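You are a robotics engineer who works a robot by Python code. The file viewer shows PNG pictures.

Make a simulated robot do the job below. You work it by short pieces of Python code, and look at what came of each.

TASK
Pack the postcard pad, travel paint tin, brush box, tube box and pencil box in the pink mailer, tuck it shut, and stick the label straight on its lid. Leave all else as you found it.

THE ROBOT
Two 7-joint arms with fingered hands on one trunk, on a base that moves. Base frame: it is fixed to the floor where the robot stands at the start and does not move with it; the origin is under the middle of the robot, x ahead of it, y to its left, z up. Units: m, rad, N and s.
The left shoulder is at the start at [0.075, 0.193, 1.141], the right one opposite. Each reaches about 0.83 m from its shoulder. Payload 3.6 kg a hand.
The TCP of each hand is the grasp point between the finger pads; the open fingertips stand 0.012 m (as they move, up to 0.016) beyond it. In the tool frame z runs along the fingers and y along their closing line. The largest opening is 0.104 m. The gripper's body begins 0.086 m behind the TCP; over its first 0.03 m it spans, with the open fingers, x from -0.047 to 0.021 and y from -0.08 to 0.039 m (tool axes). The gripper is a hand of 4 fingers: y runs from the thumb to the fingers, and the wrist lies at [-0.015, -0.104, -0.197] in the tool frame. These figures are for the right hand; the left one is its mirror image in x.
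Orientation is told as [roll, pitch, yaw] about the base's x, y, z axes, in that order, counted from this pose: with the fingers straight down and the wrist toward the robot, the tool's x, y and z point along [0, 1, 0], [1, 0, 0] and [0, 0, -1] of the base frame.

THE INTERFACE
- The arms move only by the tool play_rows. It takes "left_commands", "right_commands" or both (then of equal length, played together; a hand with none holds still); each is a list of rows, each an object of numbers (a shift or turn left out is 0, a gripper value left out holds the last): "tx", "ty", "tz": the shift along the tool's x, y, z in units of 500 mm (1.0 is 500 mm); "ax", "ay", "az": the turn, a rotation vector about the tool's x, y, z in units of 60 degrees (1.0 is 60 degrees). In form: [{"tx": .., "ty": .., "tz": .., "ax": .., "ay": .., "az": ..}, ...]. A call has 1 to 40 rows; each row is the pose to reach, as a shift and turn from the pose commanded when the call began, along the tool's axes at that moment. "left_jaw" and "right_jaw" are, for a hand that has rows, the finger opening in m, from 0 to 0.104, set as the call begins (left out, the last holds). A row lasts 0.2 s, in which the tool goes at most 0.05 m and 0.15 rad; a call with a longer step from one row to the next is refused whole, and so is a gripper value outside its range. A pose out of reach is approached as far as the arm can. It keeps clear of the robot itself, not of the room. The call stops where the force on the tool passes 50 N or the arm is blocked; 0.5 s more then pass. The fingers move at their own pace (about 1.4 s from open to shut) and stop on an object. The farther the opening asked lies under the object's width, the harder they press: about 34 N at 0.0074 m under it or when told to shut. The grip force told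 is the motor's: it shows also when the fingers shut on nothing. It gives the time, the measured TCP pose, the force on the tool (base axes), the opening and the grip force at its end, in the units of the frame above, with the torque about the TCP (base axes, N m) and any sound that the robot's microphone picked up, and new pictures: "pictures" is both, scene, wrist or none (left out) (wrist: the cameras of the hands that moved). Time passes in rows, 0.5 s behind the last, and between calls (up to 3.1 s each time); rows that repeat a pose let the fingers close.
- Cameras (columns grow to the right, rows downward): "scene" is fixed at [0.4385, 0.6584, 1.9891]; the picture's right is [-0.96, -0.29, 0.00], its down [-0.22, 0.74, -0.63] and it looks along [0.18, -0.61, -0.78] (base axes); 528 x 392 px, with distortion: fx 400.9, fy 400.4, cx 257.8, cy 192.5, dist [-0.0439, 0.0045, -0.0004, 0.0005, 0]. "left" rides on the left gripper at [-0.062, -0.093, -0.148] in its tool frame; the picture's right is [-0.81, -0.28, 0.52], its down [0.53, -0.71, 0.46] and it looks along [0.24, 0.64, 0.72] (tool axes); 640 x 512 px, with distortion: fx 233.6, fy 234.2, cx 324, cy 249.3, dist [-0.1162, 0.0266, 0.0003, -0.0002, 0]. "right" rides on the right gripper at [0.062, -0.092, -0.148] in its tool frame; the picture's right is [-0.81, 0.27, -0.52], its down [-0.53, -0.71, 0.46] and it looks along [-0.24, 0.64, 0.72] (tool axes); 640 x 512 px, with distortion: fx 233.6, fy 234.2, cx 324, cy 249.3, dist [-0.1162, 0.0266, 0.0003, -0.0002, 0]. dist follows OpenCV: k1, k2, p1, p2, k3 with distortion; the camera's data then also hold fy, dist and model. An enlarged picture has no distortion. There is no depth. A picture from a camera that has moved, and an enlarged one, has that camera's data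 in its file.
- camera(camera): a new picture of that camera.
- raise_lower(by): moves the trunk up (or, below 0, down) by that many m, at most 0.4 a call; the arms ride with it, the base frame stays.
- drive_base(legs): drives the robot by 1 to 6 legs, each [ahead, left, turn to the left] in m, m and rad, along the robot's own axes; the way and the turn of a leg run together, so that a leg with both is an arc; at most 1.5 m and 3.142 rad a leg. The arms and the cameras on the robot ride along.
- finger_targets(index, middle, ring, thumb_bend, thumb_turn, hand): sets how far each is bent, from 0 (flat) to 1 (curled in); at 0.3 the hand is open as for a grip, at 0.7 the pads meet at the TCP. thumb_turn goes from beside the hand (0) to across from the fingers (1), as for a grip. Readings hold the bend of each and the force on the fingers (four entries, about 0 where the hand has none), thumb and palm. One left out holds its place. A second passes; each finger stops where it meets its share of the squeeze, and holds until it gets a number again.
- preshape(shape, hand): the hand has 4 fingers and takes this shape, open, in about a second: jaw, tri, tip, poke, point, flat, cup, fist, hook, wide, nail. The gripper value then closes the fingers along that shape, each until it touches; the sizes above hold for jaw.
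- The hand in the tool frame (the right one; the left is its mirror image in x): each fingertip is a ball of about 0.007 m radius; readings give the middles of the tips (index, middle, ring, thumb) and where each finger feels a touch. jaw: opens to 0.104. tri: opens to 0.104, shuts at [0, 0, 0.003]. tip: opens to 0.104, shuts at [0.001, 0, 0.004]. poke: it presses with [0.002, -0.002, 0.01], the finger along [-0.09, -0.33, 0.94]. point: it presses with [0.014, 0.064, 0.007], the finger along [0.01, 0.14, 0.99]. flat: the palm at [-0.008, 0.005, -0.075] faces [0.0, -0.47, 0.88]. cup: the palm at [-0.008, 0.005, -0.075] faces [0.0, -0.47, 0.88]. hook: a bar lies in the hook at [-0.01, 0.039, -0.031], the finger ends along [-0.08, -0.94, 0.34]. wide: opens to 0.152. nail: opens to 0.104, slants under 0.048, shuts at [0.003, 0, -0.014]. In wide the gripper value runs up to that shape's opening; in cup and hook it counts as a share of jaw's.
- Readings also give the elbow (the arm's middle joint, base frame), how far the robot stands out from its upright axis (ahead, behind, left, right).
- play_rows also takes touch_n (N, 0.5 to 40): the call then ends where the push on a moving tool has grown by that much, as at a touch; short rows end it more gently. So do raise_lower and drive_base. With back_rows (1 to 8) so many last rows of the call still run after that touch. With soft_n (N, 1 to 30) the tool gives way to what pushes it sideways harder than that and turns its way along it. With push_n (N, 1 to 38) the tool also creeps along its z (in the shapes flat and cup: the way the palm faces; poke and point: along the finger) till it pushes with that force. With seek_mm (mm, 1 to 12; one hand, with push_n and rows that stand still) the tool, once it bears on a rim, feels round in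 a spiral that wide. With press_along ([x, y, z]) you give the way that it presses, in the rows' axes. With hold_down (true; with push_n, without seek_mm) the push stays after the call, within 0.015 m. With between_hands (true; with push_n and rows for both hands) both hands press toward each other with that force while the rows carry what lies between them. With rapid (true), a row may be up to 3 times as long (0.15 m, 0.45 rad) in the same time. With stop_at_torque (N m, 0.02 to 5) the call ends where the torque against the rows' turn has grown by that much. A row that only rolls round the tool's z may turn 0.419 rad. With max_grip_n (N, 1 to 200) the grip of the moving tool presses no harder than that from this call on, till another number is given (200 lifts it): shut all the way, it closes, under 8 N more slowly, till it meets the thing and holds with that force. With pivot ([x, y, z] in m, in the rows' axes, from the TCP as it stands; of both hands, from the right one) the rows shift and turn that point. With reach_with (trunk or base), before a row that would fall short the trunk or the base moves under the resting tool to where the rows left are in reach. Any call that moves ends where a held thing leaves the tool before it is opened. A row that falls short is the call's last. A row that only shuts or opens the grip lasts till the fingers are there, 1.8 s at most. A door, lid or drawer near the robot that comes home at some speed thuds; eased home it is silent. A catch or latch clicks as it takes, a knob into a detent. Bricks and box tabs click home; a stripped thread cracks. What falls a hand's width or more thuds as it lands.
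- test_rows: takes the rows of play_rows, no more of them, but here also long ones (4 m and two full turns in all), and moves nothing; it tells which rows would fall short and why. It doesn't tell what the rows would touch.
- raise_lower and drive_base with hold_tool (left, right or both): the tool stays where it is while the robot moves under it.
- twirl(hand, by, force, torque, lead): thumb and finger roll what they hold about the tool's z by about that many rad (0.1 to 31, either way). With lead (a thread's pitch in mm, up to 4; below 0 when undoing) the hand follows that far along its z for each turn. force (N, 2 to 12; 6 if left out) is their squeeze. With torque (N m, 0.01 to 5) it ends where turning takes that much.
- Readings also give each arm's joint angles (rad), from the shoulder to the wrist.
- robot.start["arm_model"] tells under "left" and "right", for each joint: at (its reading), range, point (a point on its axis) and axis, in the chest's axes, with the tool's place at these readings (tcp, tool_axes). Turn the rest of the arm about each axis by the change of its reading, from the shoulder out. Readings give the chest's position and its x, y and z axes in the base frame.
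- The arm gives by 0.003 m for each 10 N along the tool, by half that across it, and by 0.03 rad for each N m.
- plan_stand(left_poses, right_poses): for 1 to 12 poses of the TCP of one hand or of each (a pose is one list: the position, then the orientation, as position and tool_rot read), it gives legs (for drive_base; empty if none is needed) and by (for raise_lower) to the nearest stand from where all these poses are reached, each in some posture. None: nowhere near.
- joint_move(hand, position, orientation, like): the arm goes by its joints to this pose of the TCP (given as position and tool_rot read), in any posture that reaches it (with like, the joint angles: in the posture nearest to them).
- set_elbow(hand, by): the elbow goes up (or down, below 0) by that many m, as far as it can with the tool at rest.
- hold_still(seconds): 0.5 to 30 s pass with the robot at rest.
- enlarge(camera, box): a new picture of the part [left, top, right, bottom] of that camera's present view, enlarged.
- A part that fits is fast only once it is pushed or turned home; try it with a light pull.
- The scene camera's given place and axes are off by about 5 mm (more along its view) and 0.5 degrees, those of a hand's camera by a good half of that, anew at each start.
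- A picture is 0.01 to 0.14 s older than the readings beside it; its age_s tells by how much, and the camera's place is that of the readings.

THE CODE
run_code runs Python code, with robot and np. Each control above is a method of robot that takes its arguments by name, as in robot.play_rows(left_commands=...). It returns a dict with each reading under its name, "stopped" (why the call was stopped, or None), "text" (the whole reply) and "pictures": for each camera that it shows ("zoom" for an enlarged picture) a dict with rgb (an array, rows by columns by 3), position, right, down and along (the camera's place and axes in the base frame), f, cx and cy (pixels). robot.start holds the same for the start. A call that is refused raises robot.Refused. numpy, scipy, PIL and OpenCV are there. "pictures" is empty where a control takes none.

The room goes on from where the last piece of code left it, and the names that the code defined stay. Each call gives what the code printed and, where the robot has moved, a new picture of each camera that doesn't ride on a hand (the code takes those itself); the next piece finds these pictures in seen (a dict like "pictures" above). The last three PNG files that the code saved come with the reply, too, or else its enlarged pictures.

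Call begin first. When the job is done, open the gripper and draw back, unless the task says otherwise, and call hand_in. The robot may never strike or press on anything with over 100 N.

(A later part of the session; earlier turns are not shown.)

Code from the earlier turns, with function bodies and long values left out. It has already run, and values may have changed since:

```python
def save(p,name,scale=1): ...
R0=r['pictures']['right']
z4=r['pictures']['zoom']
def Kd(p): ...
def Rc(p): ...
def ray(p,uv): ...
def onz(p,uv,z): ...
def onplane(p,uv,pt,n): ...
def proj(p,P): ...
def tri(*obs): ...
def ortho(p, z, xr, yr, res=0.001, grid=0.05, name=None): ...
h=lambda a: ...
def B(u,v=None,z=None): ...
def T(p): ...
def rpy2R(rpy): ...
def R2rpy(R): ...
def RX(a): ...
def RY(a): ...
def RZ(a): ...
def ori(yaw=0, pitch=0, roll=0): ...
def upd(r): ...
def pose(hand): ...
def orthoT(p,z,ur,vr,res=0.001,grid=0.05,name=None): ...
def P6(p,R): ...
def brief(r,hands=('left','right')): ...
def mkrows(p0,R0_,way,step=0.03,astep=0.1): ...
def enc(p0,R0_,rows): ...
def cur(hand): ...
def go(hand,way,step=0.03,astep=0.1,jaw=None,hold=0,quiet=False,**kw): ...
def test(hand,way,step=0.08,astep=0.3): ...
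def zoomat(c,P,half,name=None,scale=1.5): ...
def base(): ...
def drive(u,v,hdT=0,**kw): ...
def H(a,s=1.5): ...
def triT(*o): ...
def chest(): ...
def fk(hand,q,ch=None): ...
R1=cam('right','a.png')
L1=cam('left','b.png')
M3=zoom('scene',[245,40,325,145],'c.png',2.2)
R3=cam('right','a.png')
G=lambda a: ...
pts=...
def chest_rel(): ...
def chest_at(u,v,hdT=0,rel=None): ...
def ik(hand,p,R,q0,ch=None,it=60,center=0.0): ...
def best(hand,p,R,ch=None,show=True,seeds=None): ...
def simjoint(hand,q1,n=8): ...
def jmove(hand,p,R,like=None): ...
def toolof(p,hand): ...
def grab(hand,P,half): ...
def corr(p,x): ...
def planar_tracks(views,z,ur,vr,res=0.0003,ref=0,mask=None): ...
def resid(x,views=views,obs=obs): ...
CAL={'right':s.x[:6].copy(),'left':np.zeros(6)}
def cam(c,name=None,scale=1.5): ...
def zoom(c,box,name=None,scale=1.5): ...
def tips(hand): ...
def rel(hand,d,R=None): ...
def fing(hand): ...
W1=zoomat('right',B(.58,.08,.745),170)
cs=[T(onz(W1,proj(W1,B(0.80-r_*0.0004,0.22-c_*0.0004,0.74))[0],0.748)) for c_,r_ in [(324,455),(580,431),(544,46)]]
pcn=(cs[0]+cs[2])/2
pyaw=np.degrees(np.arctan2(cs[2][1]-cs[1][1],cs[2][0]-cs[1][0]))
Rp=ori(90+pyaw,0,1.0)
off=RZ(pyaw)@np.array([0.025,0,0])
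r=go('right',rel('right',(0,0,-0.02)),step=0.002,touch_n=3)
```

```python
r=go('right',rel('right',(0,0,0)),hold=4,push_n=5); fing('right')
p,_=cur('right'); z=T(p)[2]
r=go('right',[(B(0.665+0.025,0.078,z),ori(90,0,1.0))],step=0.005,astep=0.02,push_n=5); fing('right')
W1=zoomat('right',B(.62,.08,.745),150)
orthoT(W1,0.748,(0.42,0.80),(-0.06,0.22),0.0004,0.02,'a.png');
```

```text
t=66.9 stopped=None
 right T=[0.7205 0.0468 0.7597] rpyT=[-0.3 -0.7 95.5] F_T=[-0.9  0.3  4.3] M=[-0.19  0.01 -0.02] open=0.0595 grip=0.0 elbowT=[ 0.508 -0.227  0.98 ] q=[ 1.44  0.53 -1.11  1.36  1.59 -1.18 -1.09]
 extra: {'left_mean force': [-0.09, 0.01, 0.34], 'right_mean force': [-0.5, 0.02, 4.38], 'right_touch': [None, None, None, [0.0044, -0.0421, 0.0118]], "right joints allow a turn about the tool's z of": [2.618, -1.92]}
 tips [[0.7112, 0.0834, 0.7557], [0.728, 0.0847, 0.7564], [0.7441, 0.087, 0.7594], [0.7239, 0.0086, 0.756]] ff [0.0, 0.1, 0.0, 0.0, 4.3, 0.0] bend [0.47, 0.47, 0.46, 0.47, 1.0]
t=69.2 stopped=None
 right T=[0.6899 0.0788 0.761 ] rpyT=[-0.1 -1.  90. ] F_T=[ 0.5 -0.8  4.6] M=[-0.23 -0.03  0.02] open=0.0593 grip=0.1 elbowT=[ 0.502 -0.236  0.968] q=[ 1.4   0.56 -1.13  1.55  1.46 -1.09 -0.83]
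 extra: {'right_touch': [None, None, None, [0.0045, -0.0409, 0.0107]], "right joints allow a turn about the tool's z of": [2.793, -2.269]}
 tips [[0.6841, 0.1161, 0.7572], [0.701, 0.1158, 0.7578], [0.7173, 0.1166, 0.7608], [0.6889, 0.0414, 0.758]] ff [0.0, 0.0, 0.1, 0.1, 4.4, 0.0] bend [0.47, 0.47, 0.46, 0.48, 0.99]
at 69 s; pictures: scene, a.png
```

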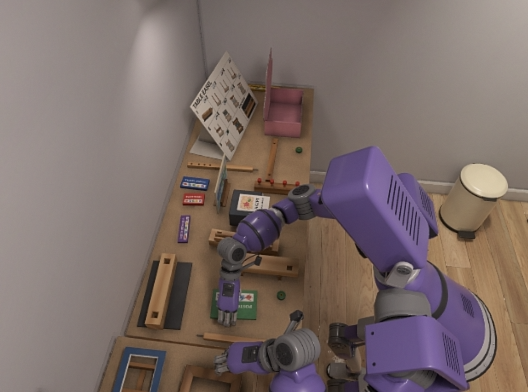

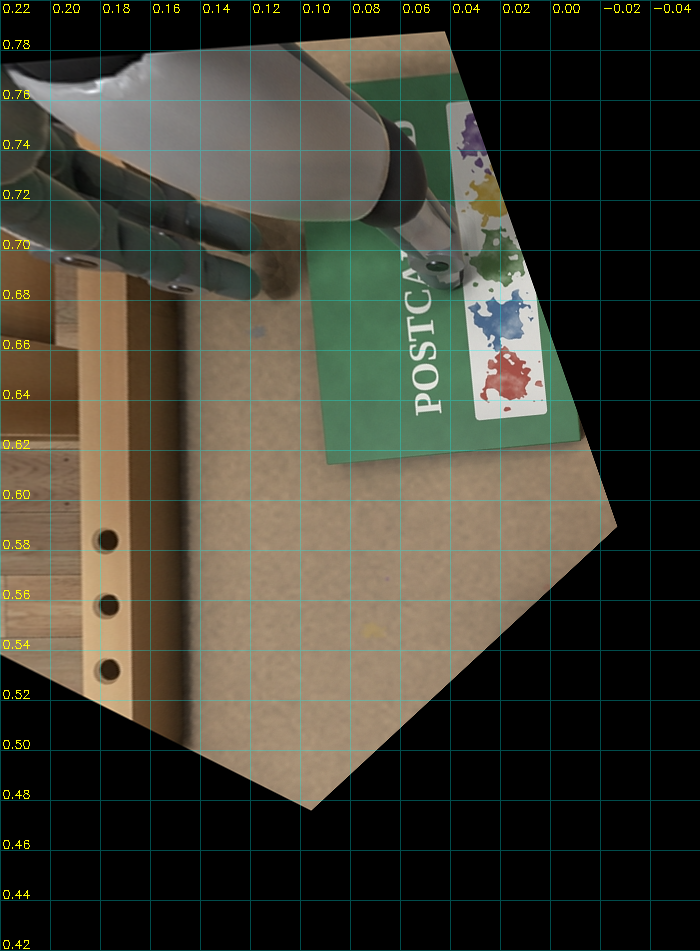

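```python
r=go('right',rel('right',(0,0,0.02)),quiet=True)
pcn=np.array([0.6945,0.0455,0.748]); pyaw=5.5
Rp=ori(90+pyaw,0,1.0); off=RZ(pyaw)@np.array([0.012,0,0])
r=go('right',(B(pcn+off+[0,0,0.025]),Rp),jaw=0.116,hold=5,quiet=True)
r=go('right',rel('right',(0,0,-0.015)),step=0.008,quiet=True)
r=go('right',rel('right',(0,0,-0.014)),step=0.002,touch_n=3); fing('right')
r=go('right',rel('right',(0,0,0)),jaw=0.088,hold=8,max_grip_n=4,push_n=4); fing('right')
p,_=cur('right'); z=T(p)[2]
r=go('right',[(B(0.665+0.012,0.080,z),ori(90,0,1.0))],step=0.005,astep=0.02,push_n=3); fing('right')
W1=zoomat('right',B(.62,.08,.745),150)
orthoT(W1,0.748,(0.42,0.80),(-0.06,0.22),0.0004,0.02,'a.png');
```

```text
t=74.0 stopped=stopped in row 7 (right hand): the force on the tool changed by as much as was asked; the commanded pose now lies on the row's line, as far along as the tool got
 right T=[0.706  0.0466 0.7473] rpyT=[ 0.1 -1.3 95.7] F_T=[0.1 1.2 1.2] M=[-0.1  -0.02 -0.03] open=0.1122 grip=0.0 elbowT=[ 0.502 -0.229  0.97 ] q=[ 1.39  0.55 -1.09  1.4   1.57 -1.16 -1.09]
 extra: {'right_touch': [None, None, None, [0.0, -0.0659, 0.0048]], "right joints allow a turn about the tool's z of": [2.618, -2.094], 'stopped in row 7 (right hand)': "the force on the tool changed by as much as was asked; the commanded pose now lies on the row's line, as far along as the tool got"}
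 tips [[0.6938, 0.1073, 0.7485], [0.711, 0.1123, 0.7472], [0.727, 0.1139, 0.7518], [0.7128, -0.0193, 0.7463]] ff [0.1, 0.0, 0.0, 0.1, 1.2, 0.1] bend [0.27, 0.27, 0.26, 0.17, 0.97]
t=76.3 stopped=None
 right T=[0.7058 0.0467 0.7499] rpyT=[-0.2 -1.5 95.7] F_T=[-0.6  0.9  3.9] M=[-0.   -0.02  0.  ] open=0.0996 grip=4.0 elbowT=[ 0.502 -0.235  0.974] q=[ 1.4   0.56 -1.09  1.4   1.57 -1.17 -1.08]
 extra: {'left_mean force': [0.1, -0.29, 0.01], 'right_mean force': [-0.43, 0.68, 4.9], 'right_touch': [[0.0062, 0.047, 0.0021], [-0.0088, 0.0605, 0.012], [-0.0274, 0.0454, 0.0008], [-0.0007, -0.0549, 0.0023]], "right joints allow a turn about the tool's z of": [2.618, -2.094]}
 tips [[0.6949, 0.0985, 0.7478], [0.711, 0.1053, 0.7472], [0.7287, 0.1005, 0.7525], [0.7118, -0.0123, 0.7475]] ff [3.1, 2.2, 1.7, 0.1, 5.2, 0.1] bend [0.35, 0.31, 0.36, 0.27, 0.97]
t=78.6 stopped=None
 right T=[0.6777 0.0781 0.7505] rpyT=[-0.2 -1.  89.7] F_T=[ 0.6 -0.9  3.2] M=[ 0.18 -0.07 -0.05] open=0.0972 grip=4.3 elbowT=[ 0.489 -0.236  0.959] q=[ 1.35  0.57 -1.12  1.59  1.42 -1.08 -0.8 ]
 extra: {'right_touch': [[0.0054, 0.0469, 0.0022], [-0.0086, 0.056, 0.0123], [-0.0284, 0.0473, 0.0025], [-0.0006, -0.0535, 0.002]], "right joints allow a turn about the tool's z of": [2.793, -2.443]}
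 tips [[0.6722, 0.1308, 0.7479], [0.6889, 0.132, 0.7475], [0.7054, 0.1307, 0.7516], [0.6776, 0.0194, 0.7475]] ff [3.4, 3.5, 1.1, 0.0, 4.1, 0.0] bend [0.35, 0.34, 0.36, 0.31, 0.97]
at 79 s; pictures: scene, a.png
```

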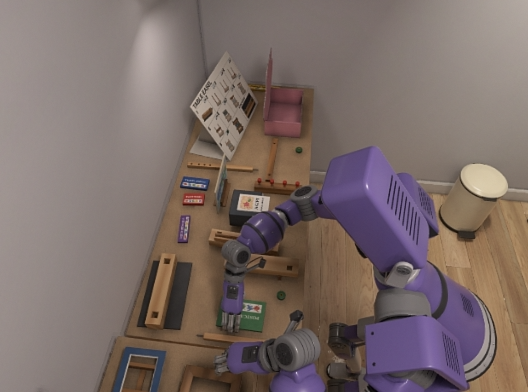

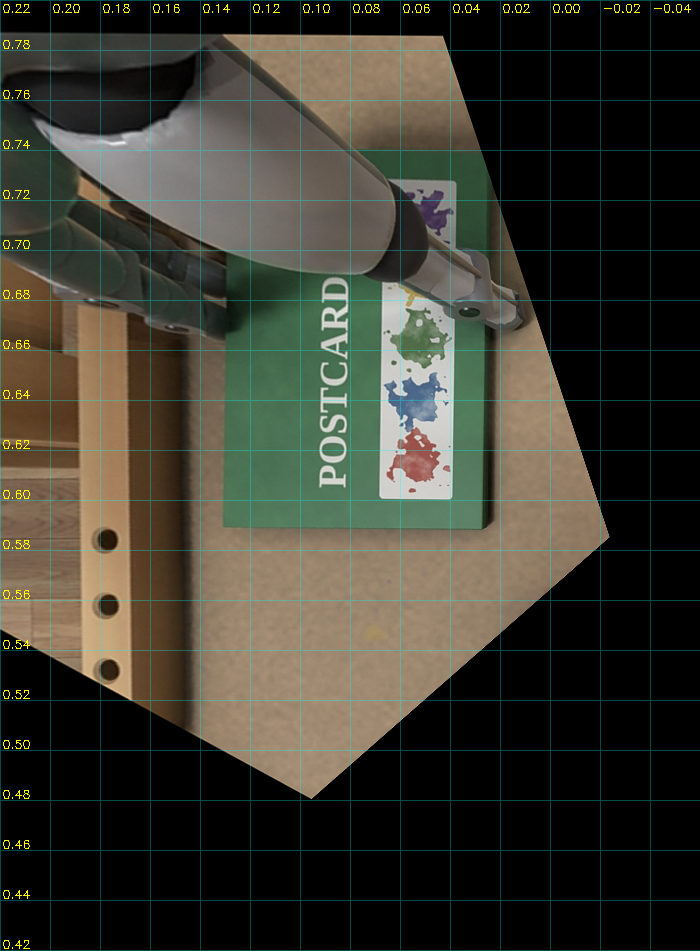

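```python
p,_=cur('right'); z=T(p)[2]
r=go('right',[(B(0.64,0.085,z),ori(90,0,1.0)),(B(0.57,0.085,z),ori(90,0,1.0))],step=0.006,astep=0.02,push_n=3); fing('right')
if not r['stopped']:
    p,_=cur('right'); z=T(p)[2]
    r=go('right',[(B(0.525,0.085,z),ori(90,0,1.0)),(B(0.497,0.080,z),ori(90,0,1.0))],step=0.005,astep=0.02,push_n=3); fing('right')
W1=zoomat('right',B(.47,.08,.745),150)
orthoT(W1,0.748,(0.36,0.64),(-0.06,0.22),0.0004,0.02,'a.png');
zs=zoom('scene',[245,275,335,350],'b.png',1.6)
```

```text
t=82.9 stopped=None
 right T=[0.5704 0.0857 0.7499] rpyT=[ 0.2 -1.1 89.9] F_T=[ 1.2 -0.2  2.3] M=[ 0.07 -0.08 -0.01] open=0.0995 grip=4.2 elbowT=[ 0.444 -0.273  0.948] q=[ 1.19  0.72 -1.16  2.01  1.2  -1.02 -0.52]
 extra: {'right_touch': [[0.0057, 0.0469, 0.0016], [-0.01, 0.0572, 0.0101], [-0.0281, 0.0467, 0.0021], [-0.0005, -0.0535, 0.0011]], "right joints allow a turn about the tool's z of": [2.618, -3.142]}
 tips [[0.5646, 0.1373, 0.7468], [0.5812, 0.1417, 0.7468], [0.598, 0.1384, 0.751], [0.5705, 0.027, 0.7467]] ff [3.6, 2.4, 1.0, 0.1, 4.5, 0.0] bend [0.35, 0.32, 0.36, 0.3, 0.98]
t=86.6 stopped=None
 right T=[0.4954 0.0801 0.751 ] rpyT=[ 0.  -0.9 89.9] F_T=[ 1.9 -0.7  3.2] M=[ 0.06 -0.08 -0.06] open=0.0970 grip=3.9 elbowT=[ 0.408 -0.299  0.943] q=[ 1.07  0.81 -1.19  2.25  1.   -1.02 -0.34]
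 extra: {'right_touch': [[0.0064, 0.0479, 0.0026], [-0.0091, 0.0591, 0.011], [-0.0291, 0.0473, 0.0016], [0.0002, -0.0523, 0.0019]], "right joints allow a turn about the tool's z of": [2.269, -4.014]}
 tips [[0.4897, 0.1318, 0.748], [0.5063, 0.1374, 0.7491], [0.5229, 0.1327, 0.7519], [0.4954, 0.021, 0.7486]] ff [3.1, 2.7, 1.0, 0.1, 3.9, 0.0] bend [0.35, 0.32, 0.36, 0.32, 0.97]
at 87 s; pictures: scene, a.png, b.png
```

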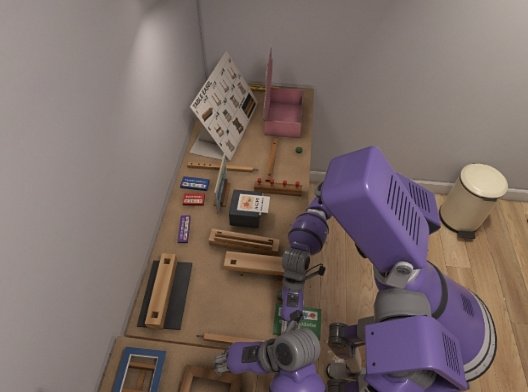

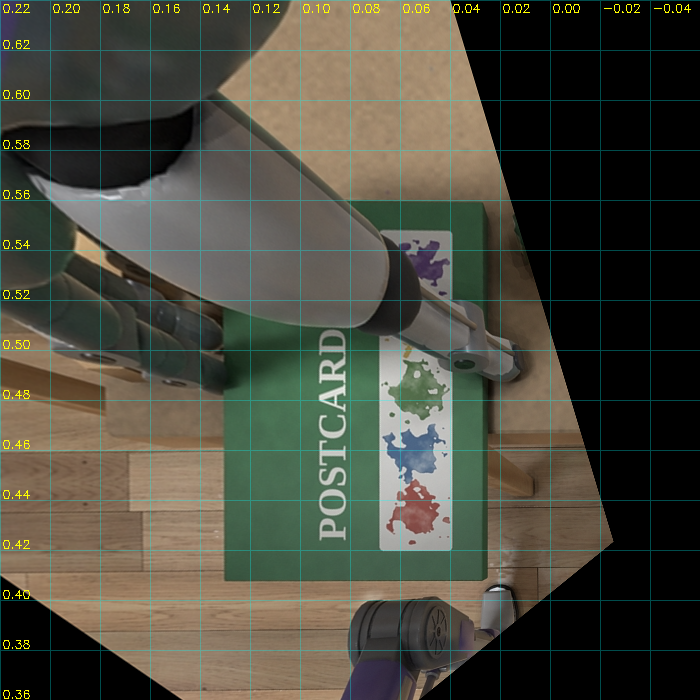

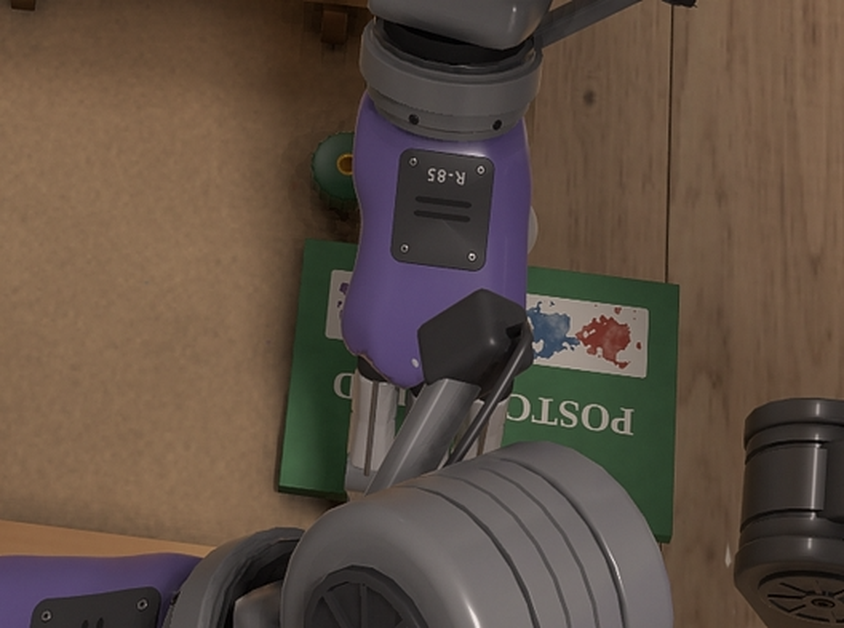

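```python
r=go('right',rel('right',(-0.005,0,0)),step=0.003,push_n=3,quiet=True)
r=go('right',rel('right',(0,0,0.001)),jaw=0.112,hold=4,quiet=True); fing('right')
r=go('right',rel('right',(0,0,0.05)),step=0.01,quiet=True)
r=drive(0.08,0.10)
W1=zoomat('right',B(.47,.08,.745),150)
orthoT(W1,0.748,(0.36,0.64),(-0.06,0.22),0.0004,0.02,'a.png');
```

```text
tips [[0.4837, 0.1413, 0.7512], [0.5008, 0.1415, 0.7488], [0.5173, 0.1413, 0.753], [0.4897, 0.0147, 0.7507]] ff [0.0, 0.1, 0.1, 0.1, 0.0, 0.0] bend [0.28, 0.28, 0.28, 0.38, 0.98]
t=91.8 stopped=None
 left T=[0.4852 0.3057 1.0144] rpyT=[ 0.  -0.1  0.4] F_T=[-0.3  0.1 -0.1] M=[ 0.02 -0.04  0.03] open=0.1037 grip=0.0 elbowT=[0.315 0.531 1.027] q=[ 1.36  0.9  -0.38  2.51  1.05 -2.01  1.02]
 right T=[0.3667 0.0809 0.8001] rpyT=[ 0.1 -0.6 90.1] F_T=[-0.4  0.6  0.1] M=[-0.01 -0.03 -0.01] open=0.1133 grip=0.0 elbowT=[ 0.297 -0.303  0.957] q=[ 1.14  0.82 -1.13  2.38  1.06 -1.13 -0.24]
base T [0.0788 0.0977] headingT 0.4 stands out [0.486, 0.267, 0.504, 0.475] chestT [0.1344 0.102  1.1513] tilt 29.6 travel [-0.374, 0.162]
at 92 s; pictures: scene, a.png
```

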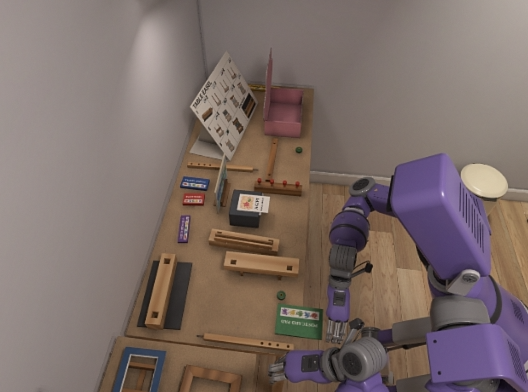

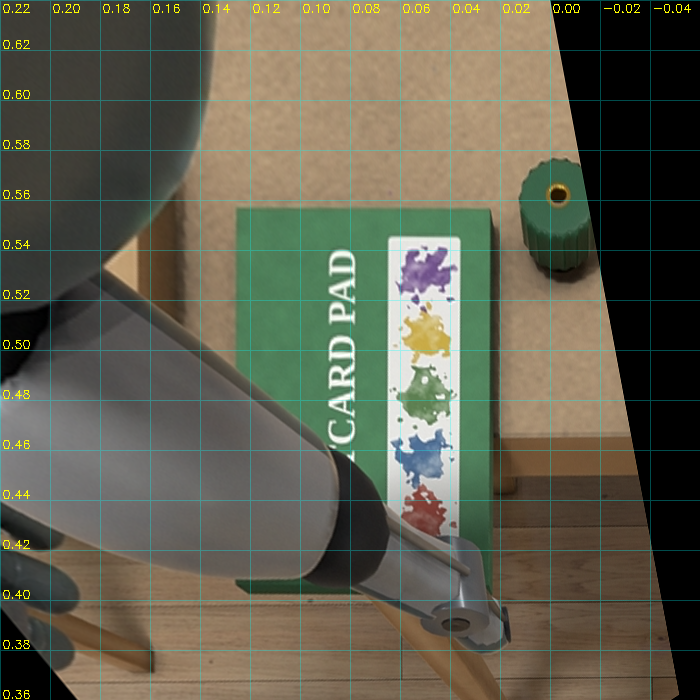

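```python
Rp=ori(90,0,1.0)
r=go('right',(B(0.431,0.077,0.775),Rp),jaw=0.118,hold=2,quiet=True); fing('right')
r=go('right',(B(0.431,0.077,0.7435),Rp),step=0.004,touch_n=2.5); fing('right')
if not r['stopped']:
    r=go('right',rel('right',(0,0,0)),jaw=0.080,hold=8,max_grip_n=20); fing('right')
W1=zoomat('right',B(.47,.08,.745),130,'a.png')
```

```text
tips [[0.4233, 0.143, 0.7779], [0.4406, 0.1442, 0.7768], [0.4569, 0.1444, 0.7808], [0.4294, 0.0119, 0.7759]] ff [0.0, 0.1, 0.0, 0.1, 0.0, 0.0] bend [0.27, 0.26, 0.26, 0.09, 0.97]
t=95.1 stopped=None
 right T=[0.4299 0.0776 0.7441] rpyT=[-0.2 -1.1 90.2] F_T=[ 0.8 -0.   0.7] M=[-0.02 -0.04  0.02] open=0.1186 grip=0.1 elbowT=[ 0.306 -0.282  0.946] q=[ 1.14  0.76 -1.14  2.05  1.17 -1.01 -0.52]
 extra: {"right joints allow a turn about the tool's z of": [2.618, -3.491]}
 tips [[0.424, 0.1427, 0.7461], [0.4413, 0.1439, 0.7451], [0.4576, 0.1441, 0.749], [0.4298, 0.0116, 0.7444]] ff [0.0, 0.1, 0.0, 0.1, 0.0, 0.1] bend [0.27, 0.26, 0.26, 0.09, 0.97]
t=97.6 stopped=None
 right T=[0.4299 0.0775 0.7443] rpyT=[-0.2 -1.  90.2] F_T=[-0.5  1.   1.2] M=[-0.1  -0.04 -0.01] open=0.0975 grip=20.1 elbowT=[ 0.304 -0.282  0.946] q=[ 1.14  0.76 -1.14  2.06  1.17 -1.01 -0.52]
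 extra: {'left_mean force': [-0.04, 0.13, -0.01], 'right_mean force': [-0.06, 0.24, 0.52], 'right_touch': [[0.0064, 0.0484, -0.0008], [-0.0106, 0.0481, 0.0045], [-0.0271, 0.0482, 0.0006], [0.0018, -0.0514, -0.0026]], "right joints allow a turn about the tool's z of": [2.618, -3.491]}
 tips [[0.4233, 0.1302, 0.7418], [0.4405, 0.1305, 0.7415], [0.457, 0.1306, 0.7454], [0.4307, 0.0196, 0.7414]] ff [14.0, 5.9, 2.1, 0.0, 21.3, 0.0] bend [0.35, 0.35, 0.35, 0.33, 0.97]
at 98 s; pictures: scene, a.png
```

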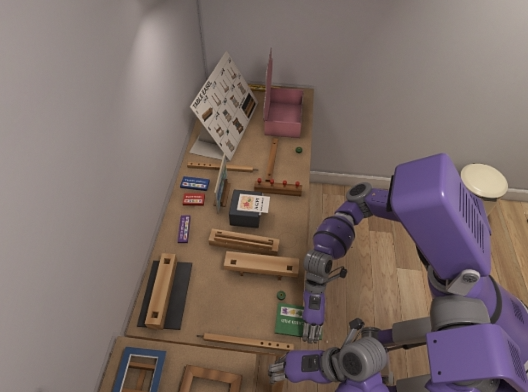

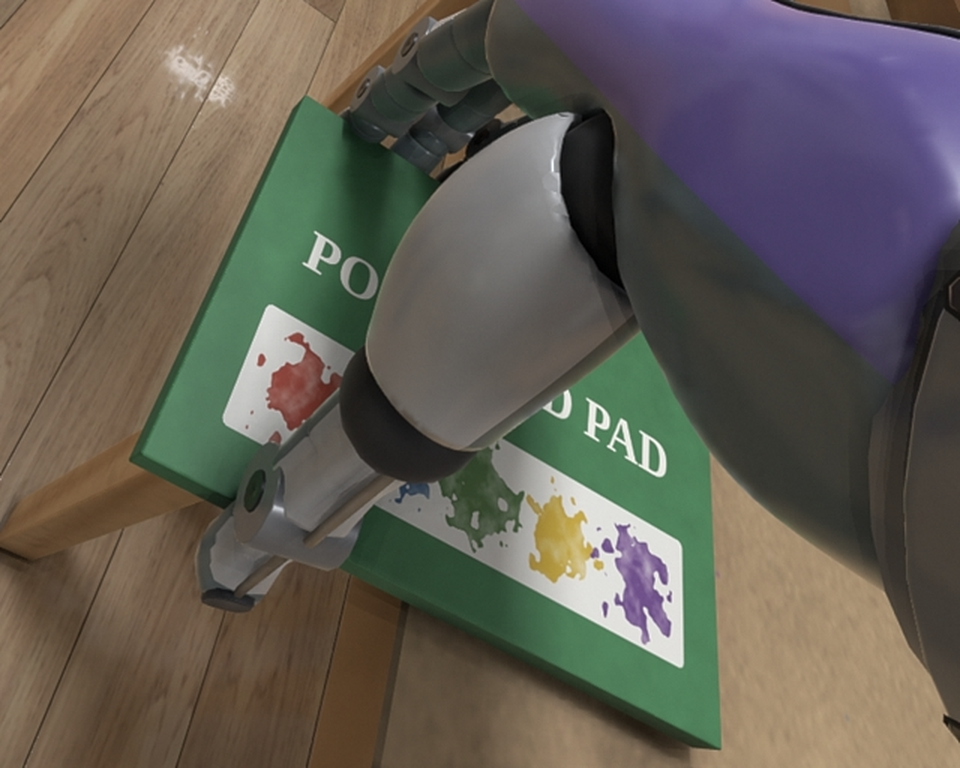

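```python
r=go('right',[rel('right',(0,0,0.014)),rel('right',(0.05,0,0.018))],step=0.004); fing('right')
W1=zoom('right',[150,200,450,440],'a.png',1.2)
r=upd(robot.hold_still(seconds=4)); brief(r,('right',)); fing('right')
W2=zoom('right',[150,200,450,440],'b.png',1.2)
```

```text
t=101.3 stopped=None
 right T=[0.4811 0.0778 0.7621] rpyT=[ 0.1 -1.1 90.2] F_T=[ 0.4  0.1 -1.1] M=[0.02 0.04 0.02] open=0.0974 grip=19.5 elbowT=[ 0.332 -0.271  0.953] q=[ 1.23  0.7  -1.1   1.91  1.3  -1.07 -0.61]
 extra: {'right_touch': [[0.0072, 0.0476, -0.0012], [-0.0113, 0.0475, 0.0048], [-0.028, 0.0483, -0.0003], [0.0017, -0.0519, -0.0028]], "right joints allow a turn about the tool's z of": [2.618, -2.967]}
 tips [[0.4745, 0.1305, 0.7598], [0.4917, 0.1308, 0.7593], [0.5094, 0.1308, 0.7632], [0.4819, 0.0199, 0.759]] ff [12.8, 6.1, 2.4, 0.1, 20.5, 0.0] bend [0.35, 0.35, 0.35, 0.33, 0.97]
t=105.3 stopped=None
 right T=[0.481  0.0779 0.7621] rpyT=[-0.1 -1.1 90.2] F_T=[0.1 0.4 0.5] M=[0.   0.07 0.01] open=0.0974 grip=20.2 elbowT=[ 0.332 -0.271  0.953] q=[ 1.23  0.7  -1.1   1.92  1.3  -1.07 -0.61]
 extra: {'left_mean force': [-0.04, 0.07, 0.0], 'right_mean force': [0.05, -0.05, -0.71], 'right_touch': [[0.0071, 0.0483, -0.0012], [-0.0112, 0.0483, 0.0043], [-0.0284, 0.0482, -0.0005], [0.0, -0.0523, -0.0023]]}
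 tips [[0.4744, 0.1306, 0.7597], [0.4916, 0.1309, 0.7594], [0.5093, 0.1309, 0.7633], [0.4818, 0.02, 0.759]] ff [12.4, 6.3, 2.4, 0.0, 20.5, 0.0] bend [0.35, 0.35, 0.35, 0.31, 0.98]
at 105 s; pictures: scene, a.png, b.png
```

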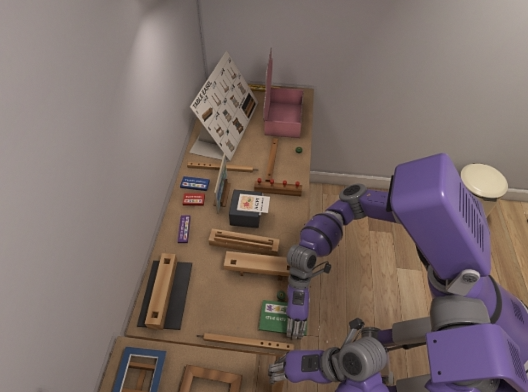

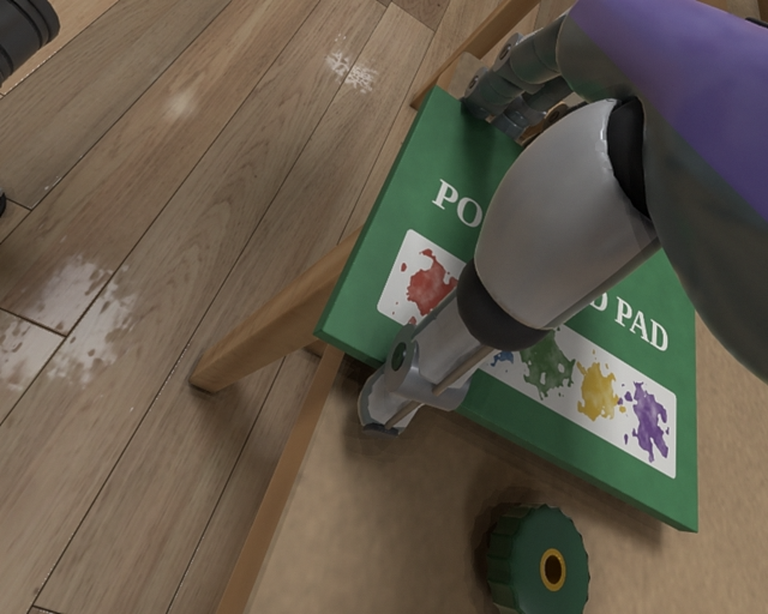

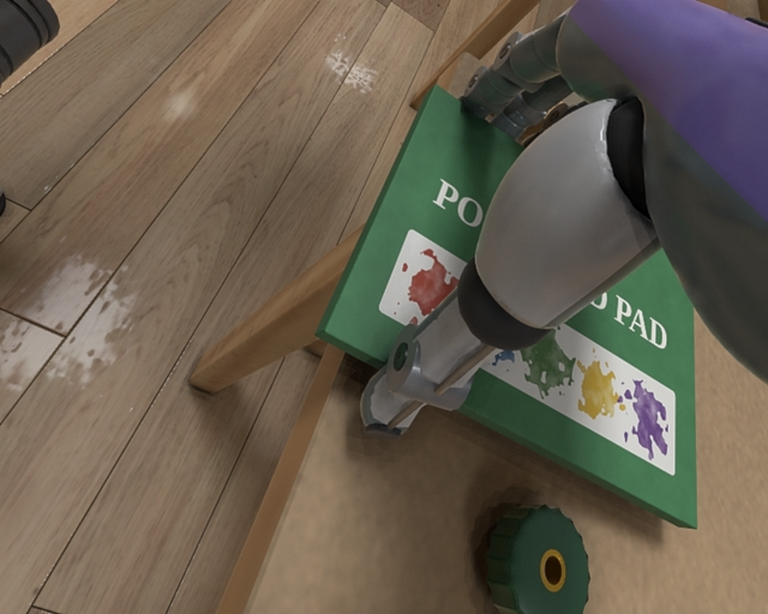

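```python
r=go('right',[(B(0.52,0.06,0.90),ori(90,0,1)),(B(0.57,-0.20,0.92),ori(0,1,0))],step=0.03,astep=0.12); fing('right')
if not r['stopped']:
    r=drive(0.08,-0.52); fing('right')
    W1=cam('right','a.png')
```

```text
t=109.7 stopped=None
 right T=[ 0.5705 -0.1982  0.9183] rpyT=[ 0.3  0.8 -0.1] F_T=[-0.3 -0.1  0.2] M=[ 0.1  -0.01  0.02] open=0.0952 grip=19.5 elbowT=[ 0.236 -0.387  1.086] q=[ 1.29  1.32 -0.74  2.14  1.   -1.23  0.79]
 extra: {'right_touch': [[0.0065, 0.0477, -0.0009], [-0.0123, 0.0476, 0.0041], [-0.0281, 0.0483, -0.0004], [-0.0002, -0.0524, -0.0022]], "right joints allow a turn about the tool's z of": [2.269, -3.491]}
 tips [[0.6231, -0.1919, 0.9142], [0.6237, -0.2101, 0.9138], [0.6233, -0.2268, 0.9175], [0.5125, -0.1986, 0.9172]] ff [12.4, 6.3, 2.6, 0.0, 20.6, 0.0] bend [0.35, 0.35, 0.35, 0.31, 0.98]
t=115.6 stopped=None
 left T=[ 0.486  -0.3093  1.0132] rpyT=[-0.  -0.1  0.2] F_T=[-0.2  1.1 -0.3] M=[-0.01  0.01 -0.02] open=0.1037 grip=0.0 elbowT=[ 0.318 -0.08   1.024] q=[ 1.36  0.9  -0.38  2.51  1.05 -2.01  1.02]
 right T=[ 0.5706 -0.8148  0.9198] rpyT=[ 0.1  0.7 -0.2] F_T=[-0.4 -0.   0.5] M=[0.01 0.02 0.  ] open=0.0974 grip=20.1 elbowT=[ 0.239 -1.001  1.088] q=[ 1.29  1.32 -0.75  2.14  1.   -1.23  0.79]
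 extra: {'right_touch': [[0.007, 0.0476, -0.0009], [-0.0106, 0.0477, 0.0043], [-0.0274, 0.0475, 0.0012], [0.0018, -0.0516, -0.0021]]}
base T [ 0.0764 -0.5157] headingT 0.2 stands out [0.567, 0.266, 0.505, 0.562] chestT [ 0.1348 -0.5121  1.151 ] tilt 29.6 travel [-0.375, 0.162]
 tips [[0.6233, -0.8086, 0.9157], [0.6238, -0.8261, 0.9151], [0.6233, -0.8435, 0.9192], [0.5124, -0.8132, 0.9187]] ff [12.4, 6.2, 2.4, 0.1, 20.1, 0.0] bend [0.35, 0.35, 0.35, 0.31, 0.97]
at 116 s; pictures: scene, a.png
```

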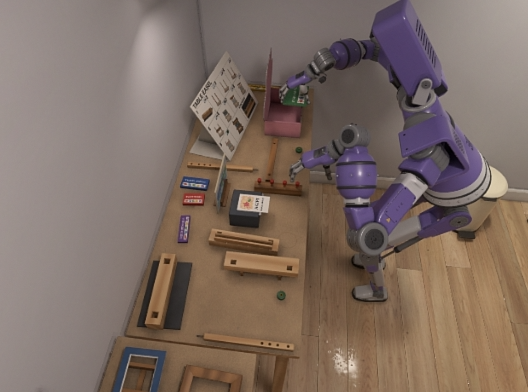

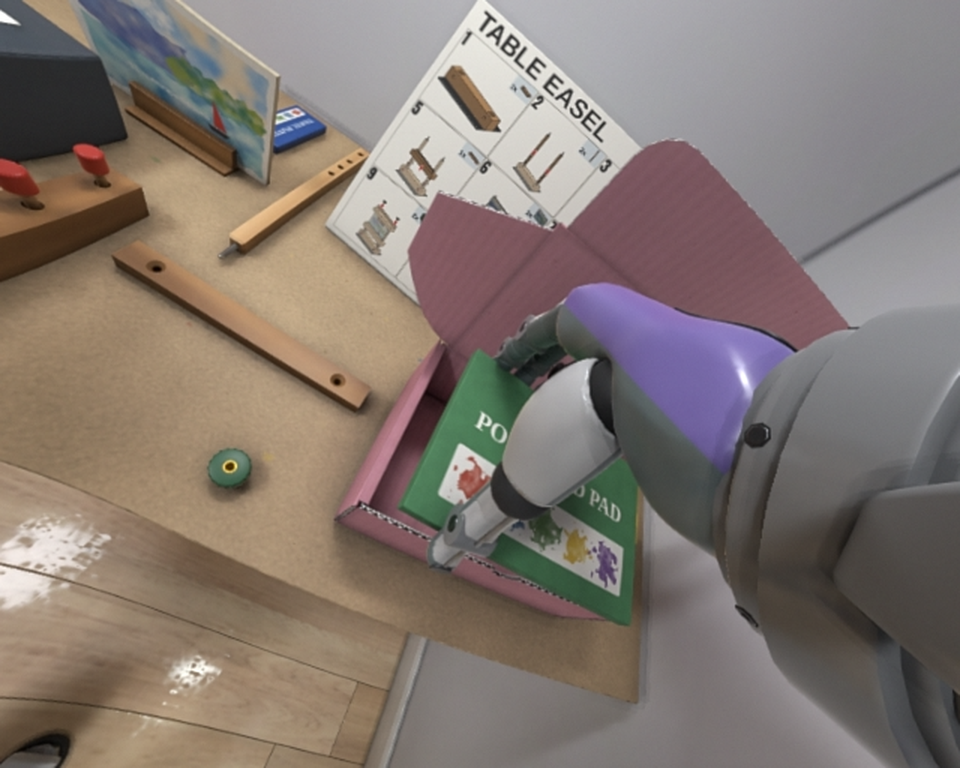

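```python
MP={}
for k,o in pts.items():
    X,e=triT(*[(corr(p,CAL['right']),G(a)) for p,a in o]); MP[k]=X; print(k,X,e)
```

```text
FL top outer [ 0.5332 -0.7788  0.8269] [0.0001, 0.0001]
FL bot outer [ 0.5333 -0.7803  0.7442] [0.0011, 0.0011]
FR top outer [ 0.5358 -1.0265  0.8311] [0.0017, 0.0017]
FR bot outer [ 0.5344 -1.0276  0.7497] [0.0, 0.0]
BL top outer [ 0.6935 -0.7775  0.8262] [0.0003, 0.0003]
BL top inner [ 0.6903 -0.7855  0.8259] [0.0003, 0.0003]
BR top inner [ 0.6943 -1.0199  0.8242] [0.0004, 0.0004]
BR bot inner [ 0.693  -1.0192  0.7467] [0.0001, 0.0001]
BL bot inner [ 0.6887 -0.7887  0.7467] [0.0006, 0.0006]
FL top inner [ 0.537  -0.7874  0.8267] [0.0003, 0.0003]
front wall L [ 0.5348 -0.7833  0.8261] [0.0002, 0.0002]
front wall R [ 0.5365 -1.0236  0.828 ] [0.0005, 0.0005]
spot floor [ 0.6235 -0.8568  0.7445] [0.0001, 0.0001]
spot lid [ 0.6929 -0.9581  0.9128] [0.0004, 0.0004]
lid TR [ 0.6962 -1.0144  0.9816] [0.0, 0.0]
dustR tip [ 0.6962 -1.0887  0.9485] [0.0004, 0.0004]
dustR root [ 0.6945 -1.0152  0.9748] [0.0, 0.0]
tuck spot [ 0.6942 -0.9406  1.0408] [0.0002, 0.0002]
tuck spot2 [ 0.6948 -0.9832  1.0342] [0.0004, 0.0004]
tuck L root [ 0.6925 -0.7939  0.9811] [0.0005, 0.0005]
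lid spot L [ 0.6923 -0.8033  0.9593] [0.0003, 0.0003]
brush near R top [ 0.6525 -1.1363  0.7527] [0.001, 0.001]
brush near L top [ 0.6517 -1.1048  0.7523] [0.0004, 0.0004]
at 116 s; pictures: none, as the robot has not moved
```

```python
Rp=ori(0.6,0.5,0)
r=go('right',[(B(0.614,-0.851,0.90),Rp),(B(0.614,-0.851,0.85),Rp)],step=0.015,hold=1,quiet=True)
W1=zoom('right',[190,180,470,440],'a.png',1.3)
r=go('right',(B(0.614,-0.851,0.775),Rp),step=0.005,touch_n=2); fing('right')
W1=zoom('right',[190,180,470,440],'b.png',1.3)
zs=zoom('scene',[245,70,335,145],'c.png',1.6)
```

```text
t=120.9 stopped=None
 right T=[ 0.6135 -0.8507  0.7733] rpyT=[0.1 0.4 0.9] F_T=[ 0.1  0.3 -0.6] M=[0.02 0.01 0.02] open=0.0973 grip=19.7 elbowT=[ 0.25  -0.981  1.026] q=[ 1.08  1.14 -0.83  1.76  0.8  -0.88  0.64]
 extra: {'right_touch': [[0.0069, 0.0469, -0.0014], [-0.0112, 0.0483, 0.0044], [-0.0288, 0.0478, -0.0001], [-0.0008, -0.0515, -0.0011]], "right joints allow a turn about the tool's z of": [2.967, -2.094]}
 tips [[0.6661, -0.8435, 0.7695], [0.667, -0.861, 0.7689], [0.6669, -0.8784, 0.773], [0.5554, -0.8524, 0.772]] ff [12.5, 6.3, 2.2, 0.1, 20.1, 0.0] bend [0.35, 0.35, 0.35, 0.31, 0.98]
at 121 s; pictures: scene, a.png, b.png, c.png
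```

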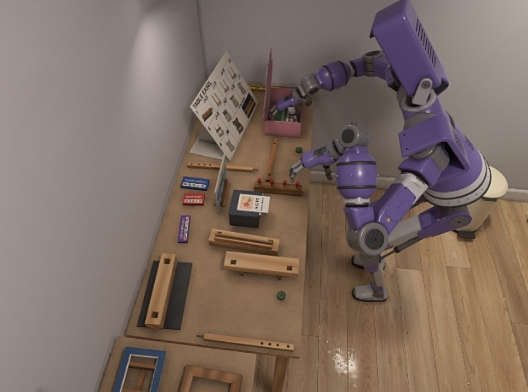

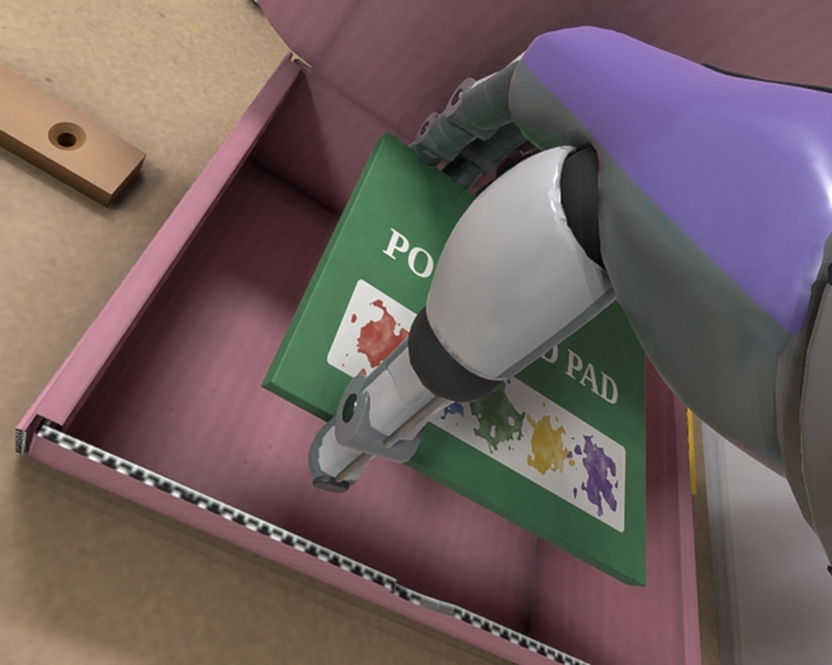

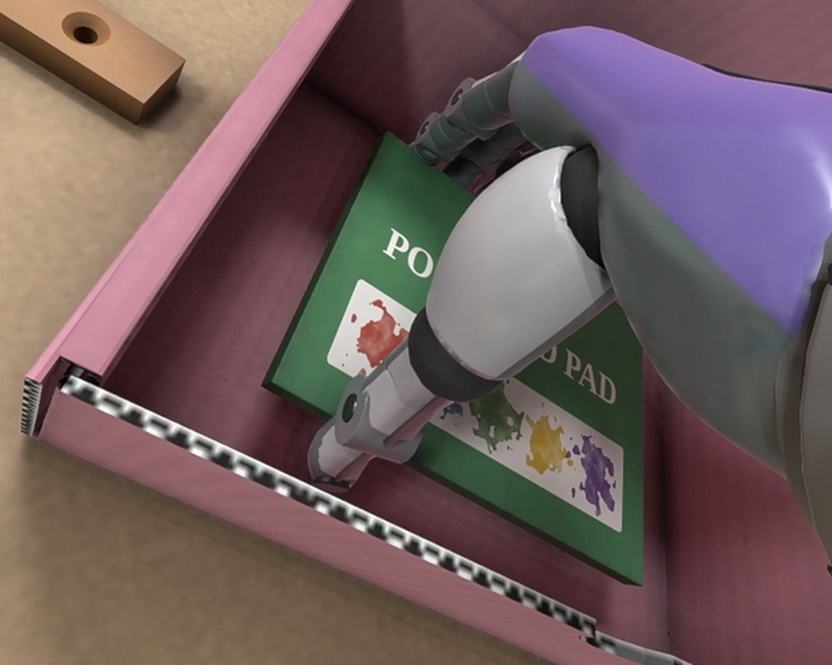

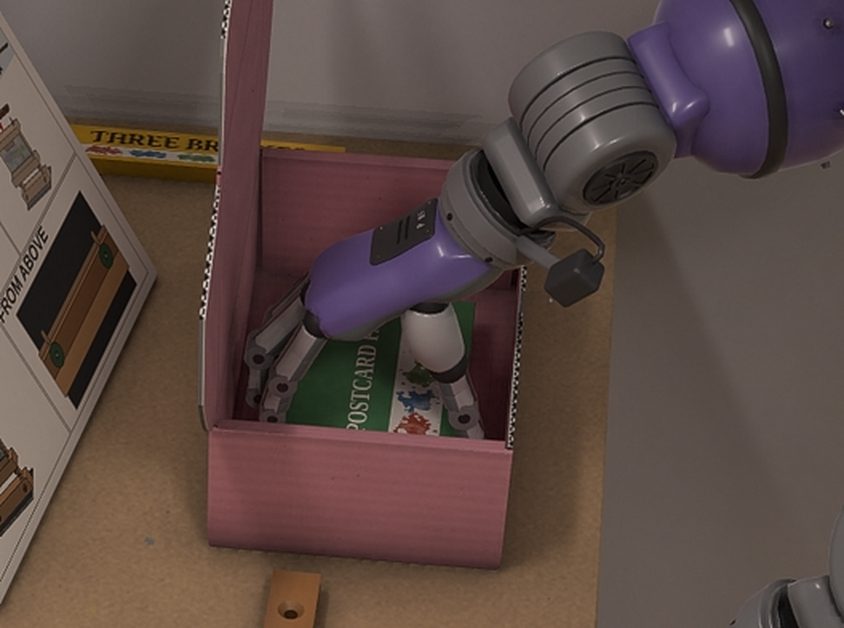

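```python
r=go('right',(B(0.616,-0.851,0.750),Rp),step=0.002,touch_n=2.5); fing('right')
r=go('right',rel('right',(0,0,0.0005)),jaw=0.107,hold=5); fing('right')
r=go('right',rel('right',(-0.001,0,0.03)),step=0.005,touch_n=3); fing('right')
r=go('right',rel('right',(0,0,0.09)),step=0.015,jaw=0.09,quiet=True)
r=go('right',(B(0.55,-0.92,0.93),ori(-15,0)),quiet=True)
W1=cam('right','a.png')
```

```text
t=123.9 stopped=stopped in row 12 (right hand): the force on the tool changed by as much as was asked; the commanded pose now lies on the row's line, as far along as the tool got
 right T=[ 0.6165 -0.8501  0.7558] rpyT=[-0.   0.4  0.8] F_T=[0.6 0.4 0.5] M=[ 0.02 -0.05 -0.02] open=0.0971 grip=20.1 elbowT=[ 0.253 -0.977  1.02 ] q=[ 1.08  1.12 -0.87  1.72  0.77 -0.83  0.66]
 extra: {'right_touch': [[0.007, 0.0483, -0.002], [-0.0111, 0.049, 0.0045], [-0.0282, 0.0476, 0.0006], [0.002, -0.052, -0.0015]], "right joints allow a turn about the tool's z of": [2.793, -1.92], 'stopped in row 12 (right hand)': "the force on the tool changed by as much as was asked; the commanded pose now lies on the row's line, as far along as the tool got"}
 tips [[0.6691, -0.8429, 0.752], [0.6697, -0.8612, 0.7514], [0.6694, -0.8771, 0.7543], [0.5584, -0.8503, 0.7546]] ff [12.6, 7.2, 2.2, 0.0, 20.1, 0.0] bend [0.35, 0.35, 0.35, 0.31, 0.97]
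t=126.6 stopped=None
 right T=[ 0.6164 -0.8502  0.7559] rpyT=[0.1 0.4 0.9] F_T=[0.2 1.2 0.7] M=[ 0.01 -0.01  0.  ] open=0.1067 grip=0.1 elbowT=[ 0.253 -0.977  1.02 ] q=[ 1.08  1.12 -0.87  1.72  0.77 -0.83  0.66]
 extra: {'left_mean force': [-0.16, -0.03, -0.16], 'right_mean force': [-0.12, 0.06, 0.23], "right joints allow a turn about the tool's z of": [2.793, -1.92]}
 tips [[0.6769, -0.8438, 0.7531], [0.677, -0.8617, 0.7525], [0.6787, -0.8757, 0.7554], [0.5553, -0.8518, 0.7553]] ff [0.1, 0.1, 0.1, 0.0, 0.1, 0.0] bend [0.29, 0.3, 0.29, 0.35, 0.97]
t=128.4 stopped=None
 right T=[ 0.6139 -0.8499  0.7851] rpyT=[0.1 0.3 0.9] F_T=[-0.2 -0.3  0.3] M=[ 0.01  0.01 -0.03] open=0.1067 grip=0.0 elbowT=[ 0.25  -0.985  1.034] q=[ 1.12  1.16 -0.85  1.78  0.82 -0.9   0.65]
 extra: {"right joints allow a turn about the tool's z of": [3.142, -2.094]}
 tips [[0.6745, -0.8434, 0.7824], [0.6746, -0.8613, 0.7818], [0.6762, -0.8754, 0.7848], [0.5528, -0.8514, 0.7844]] ff [0.0, 0.1, 0.1, 0.1, 0.1, 0.0] bend [0.29, 0.3, 0.29, 0.35, 0.97]
at 131 s; pictures: scene, a.png
```

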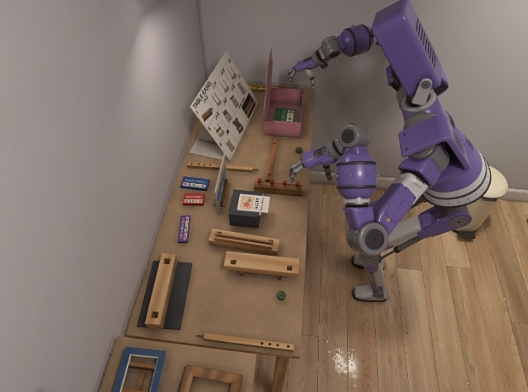

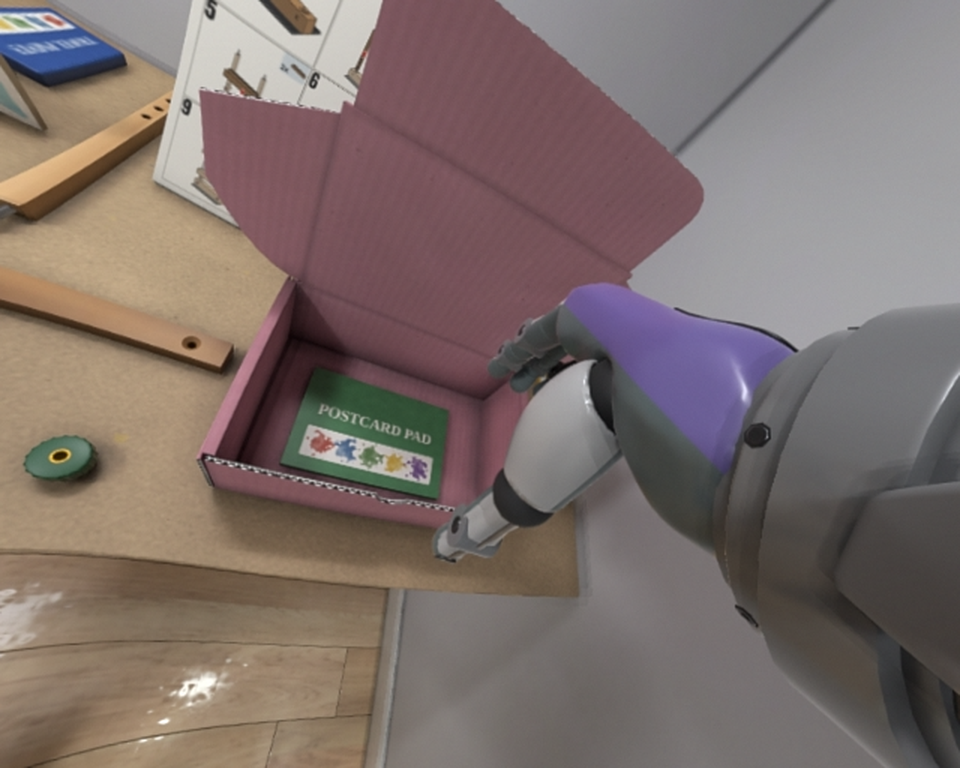

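```python
cR=lambda p:corr(p,CAL['right'])
print('canvas top L',triT((cR(R1),H((238,3))),(L1,H((480,254))),(cR(R0),H((498,158)))))
print('canvas top R',triT((cR(R1),H((383,112))),(L1,H((594,172))),(cR(R0),H((597,228)))))
print('canvas bot R',triT((cR(R1),H((356,192))),(L1,H((616,243))),(W1,H((46,128)))))
print('poster BL',triT((cR(R1),H((402,229))),(L1,H((664,208))),(W1,H((153,180)))))
print('poster TL',triT((cR(R1),H((535,55))),(L1,H((577,12))),(cR(R0),H((684,171)))))
print('poster TR',triT((cR(R3),H((394,123))),(z4,H((110,45),2))))
print('poster BR',T(onz(z4,H((358,455),2),0.74)))
# scene-camera check
for k,a in [('FL bot outer',(698,804)),('FL top outer',(709,690)),('BL top outer',(412,668)),('FR top outer',(730,413)),('dustR tip',(476,151))]:
    print(k,H(a,2.2),proj(M3,B(MP[k])))
```

```text
canvas top L (array([ 0.8176, -0.3119,  0.8767]), [0.0023, 0.0034, 0.0013])
canvas top R (array([ 0.8225, -0.5081,  0.8763]), [0.0021, 0.0011, 0.0017])
canvas bot R (array([ 0.8277, -0.504 ,  0.7421]), [0.0032, 0.0027, 0.0014])
poster BL (array([ 0.8189, -0.5936,  0.7475]), [0.0027, 0.0033, 0.0018])
poster TL (array([ 0.9696, -0.6156,  1.0087]), [0.0018, 0.0035, 0.0024])
poster TR (array([ 0.8821, -1.0217,  1.0121]), [0.0068, 0.0068])
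poster BR [ 0.735  -1.0039  0.74  ]
FL bot outer (317.0, 365.18181818181813) [[305.6216 359.9793]]
FL top outer (322.0, 313.3636363636363) [[310.925  308.9253]]
BL top outer (186.99999999999997, 303.3636363636363) [[175.7981 299.1824]]
FR top outer (331.5454545454545, 187.45454545454544) [[320.5883 178.8676]]
dustR tip (216.09090909090907, 68.36363636363636) [[203.1756  61.2974]]
at 131 s; pictures: none, as the robot has not moved
```

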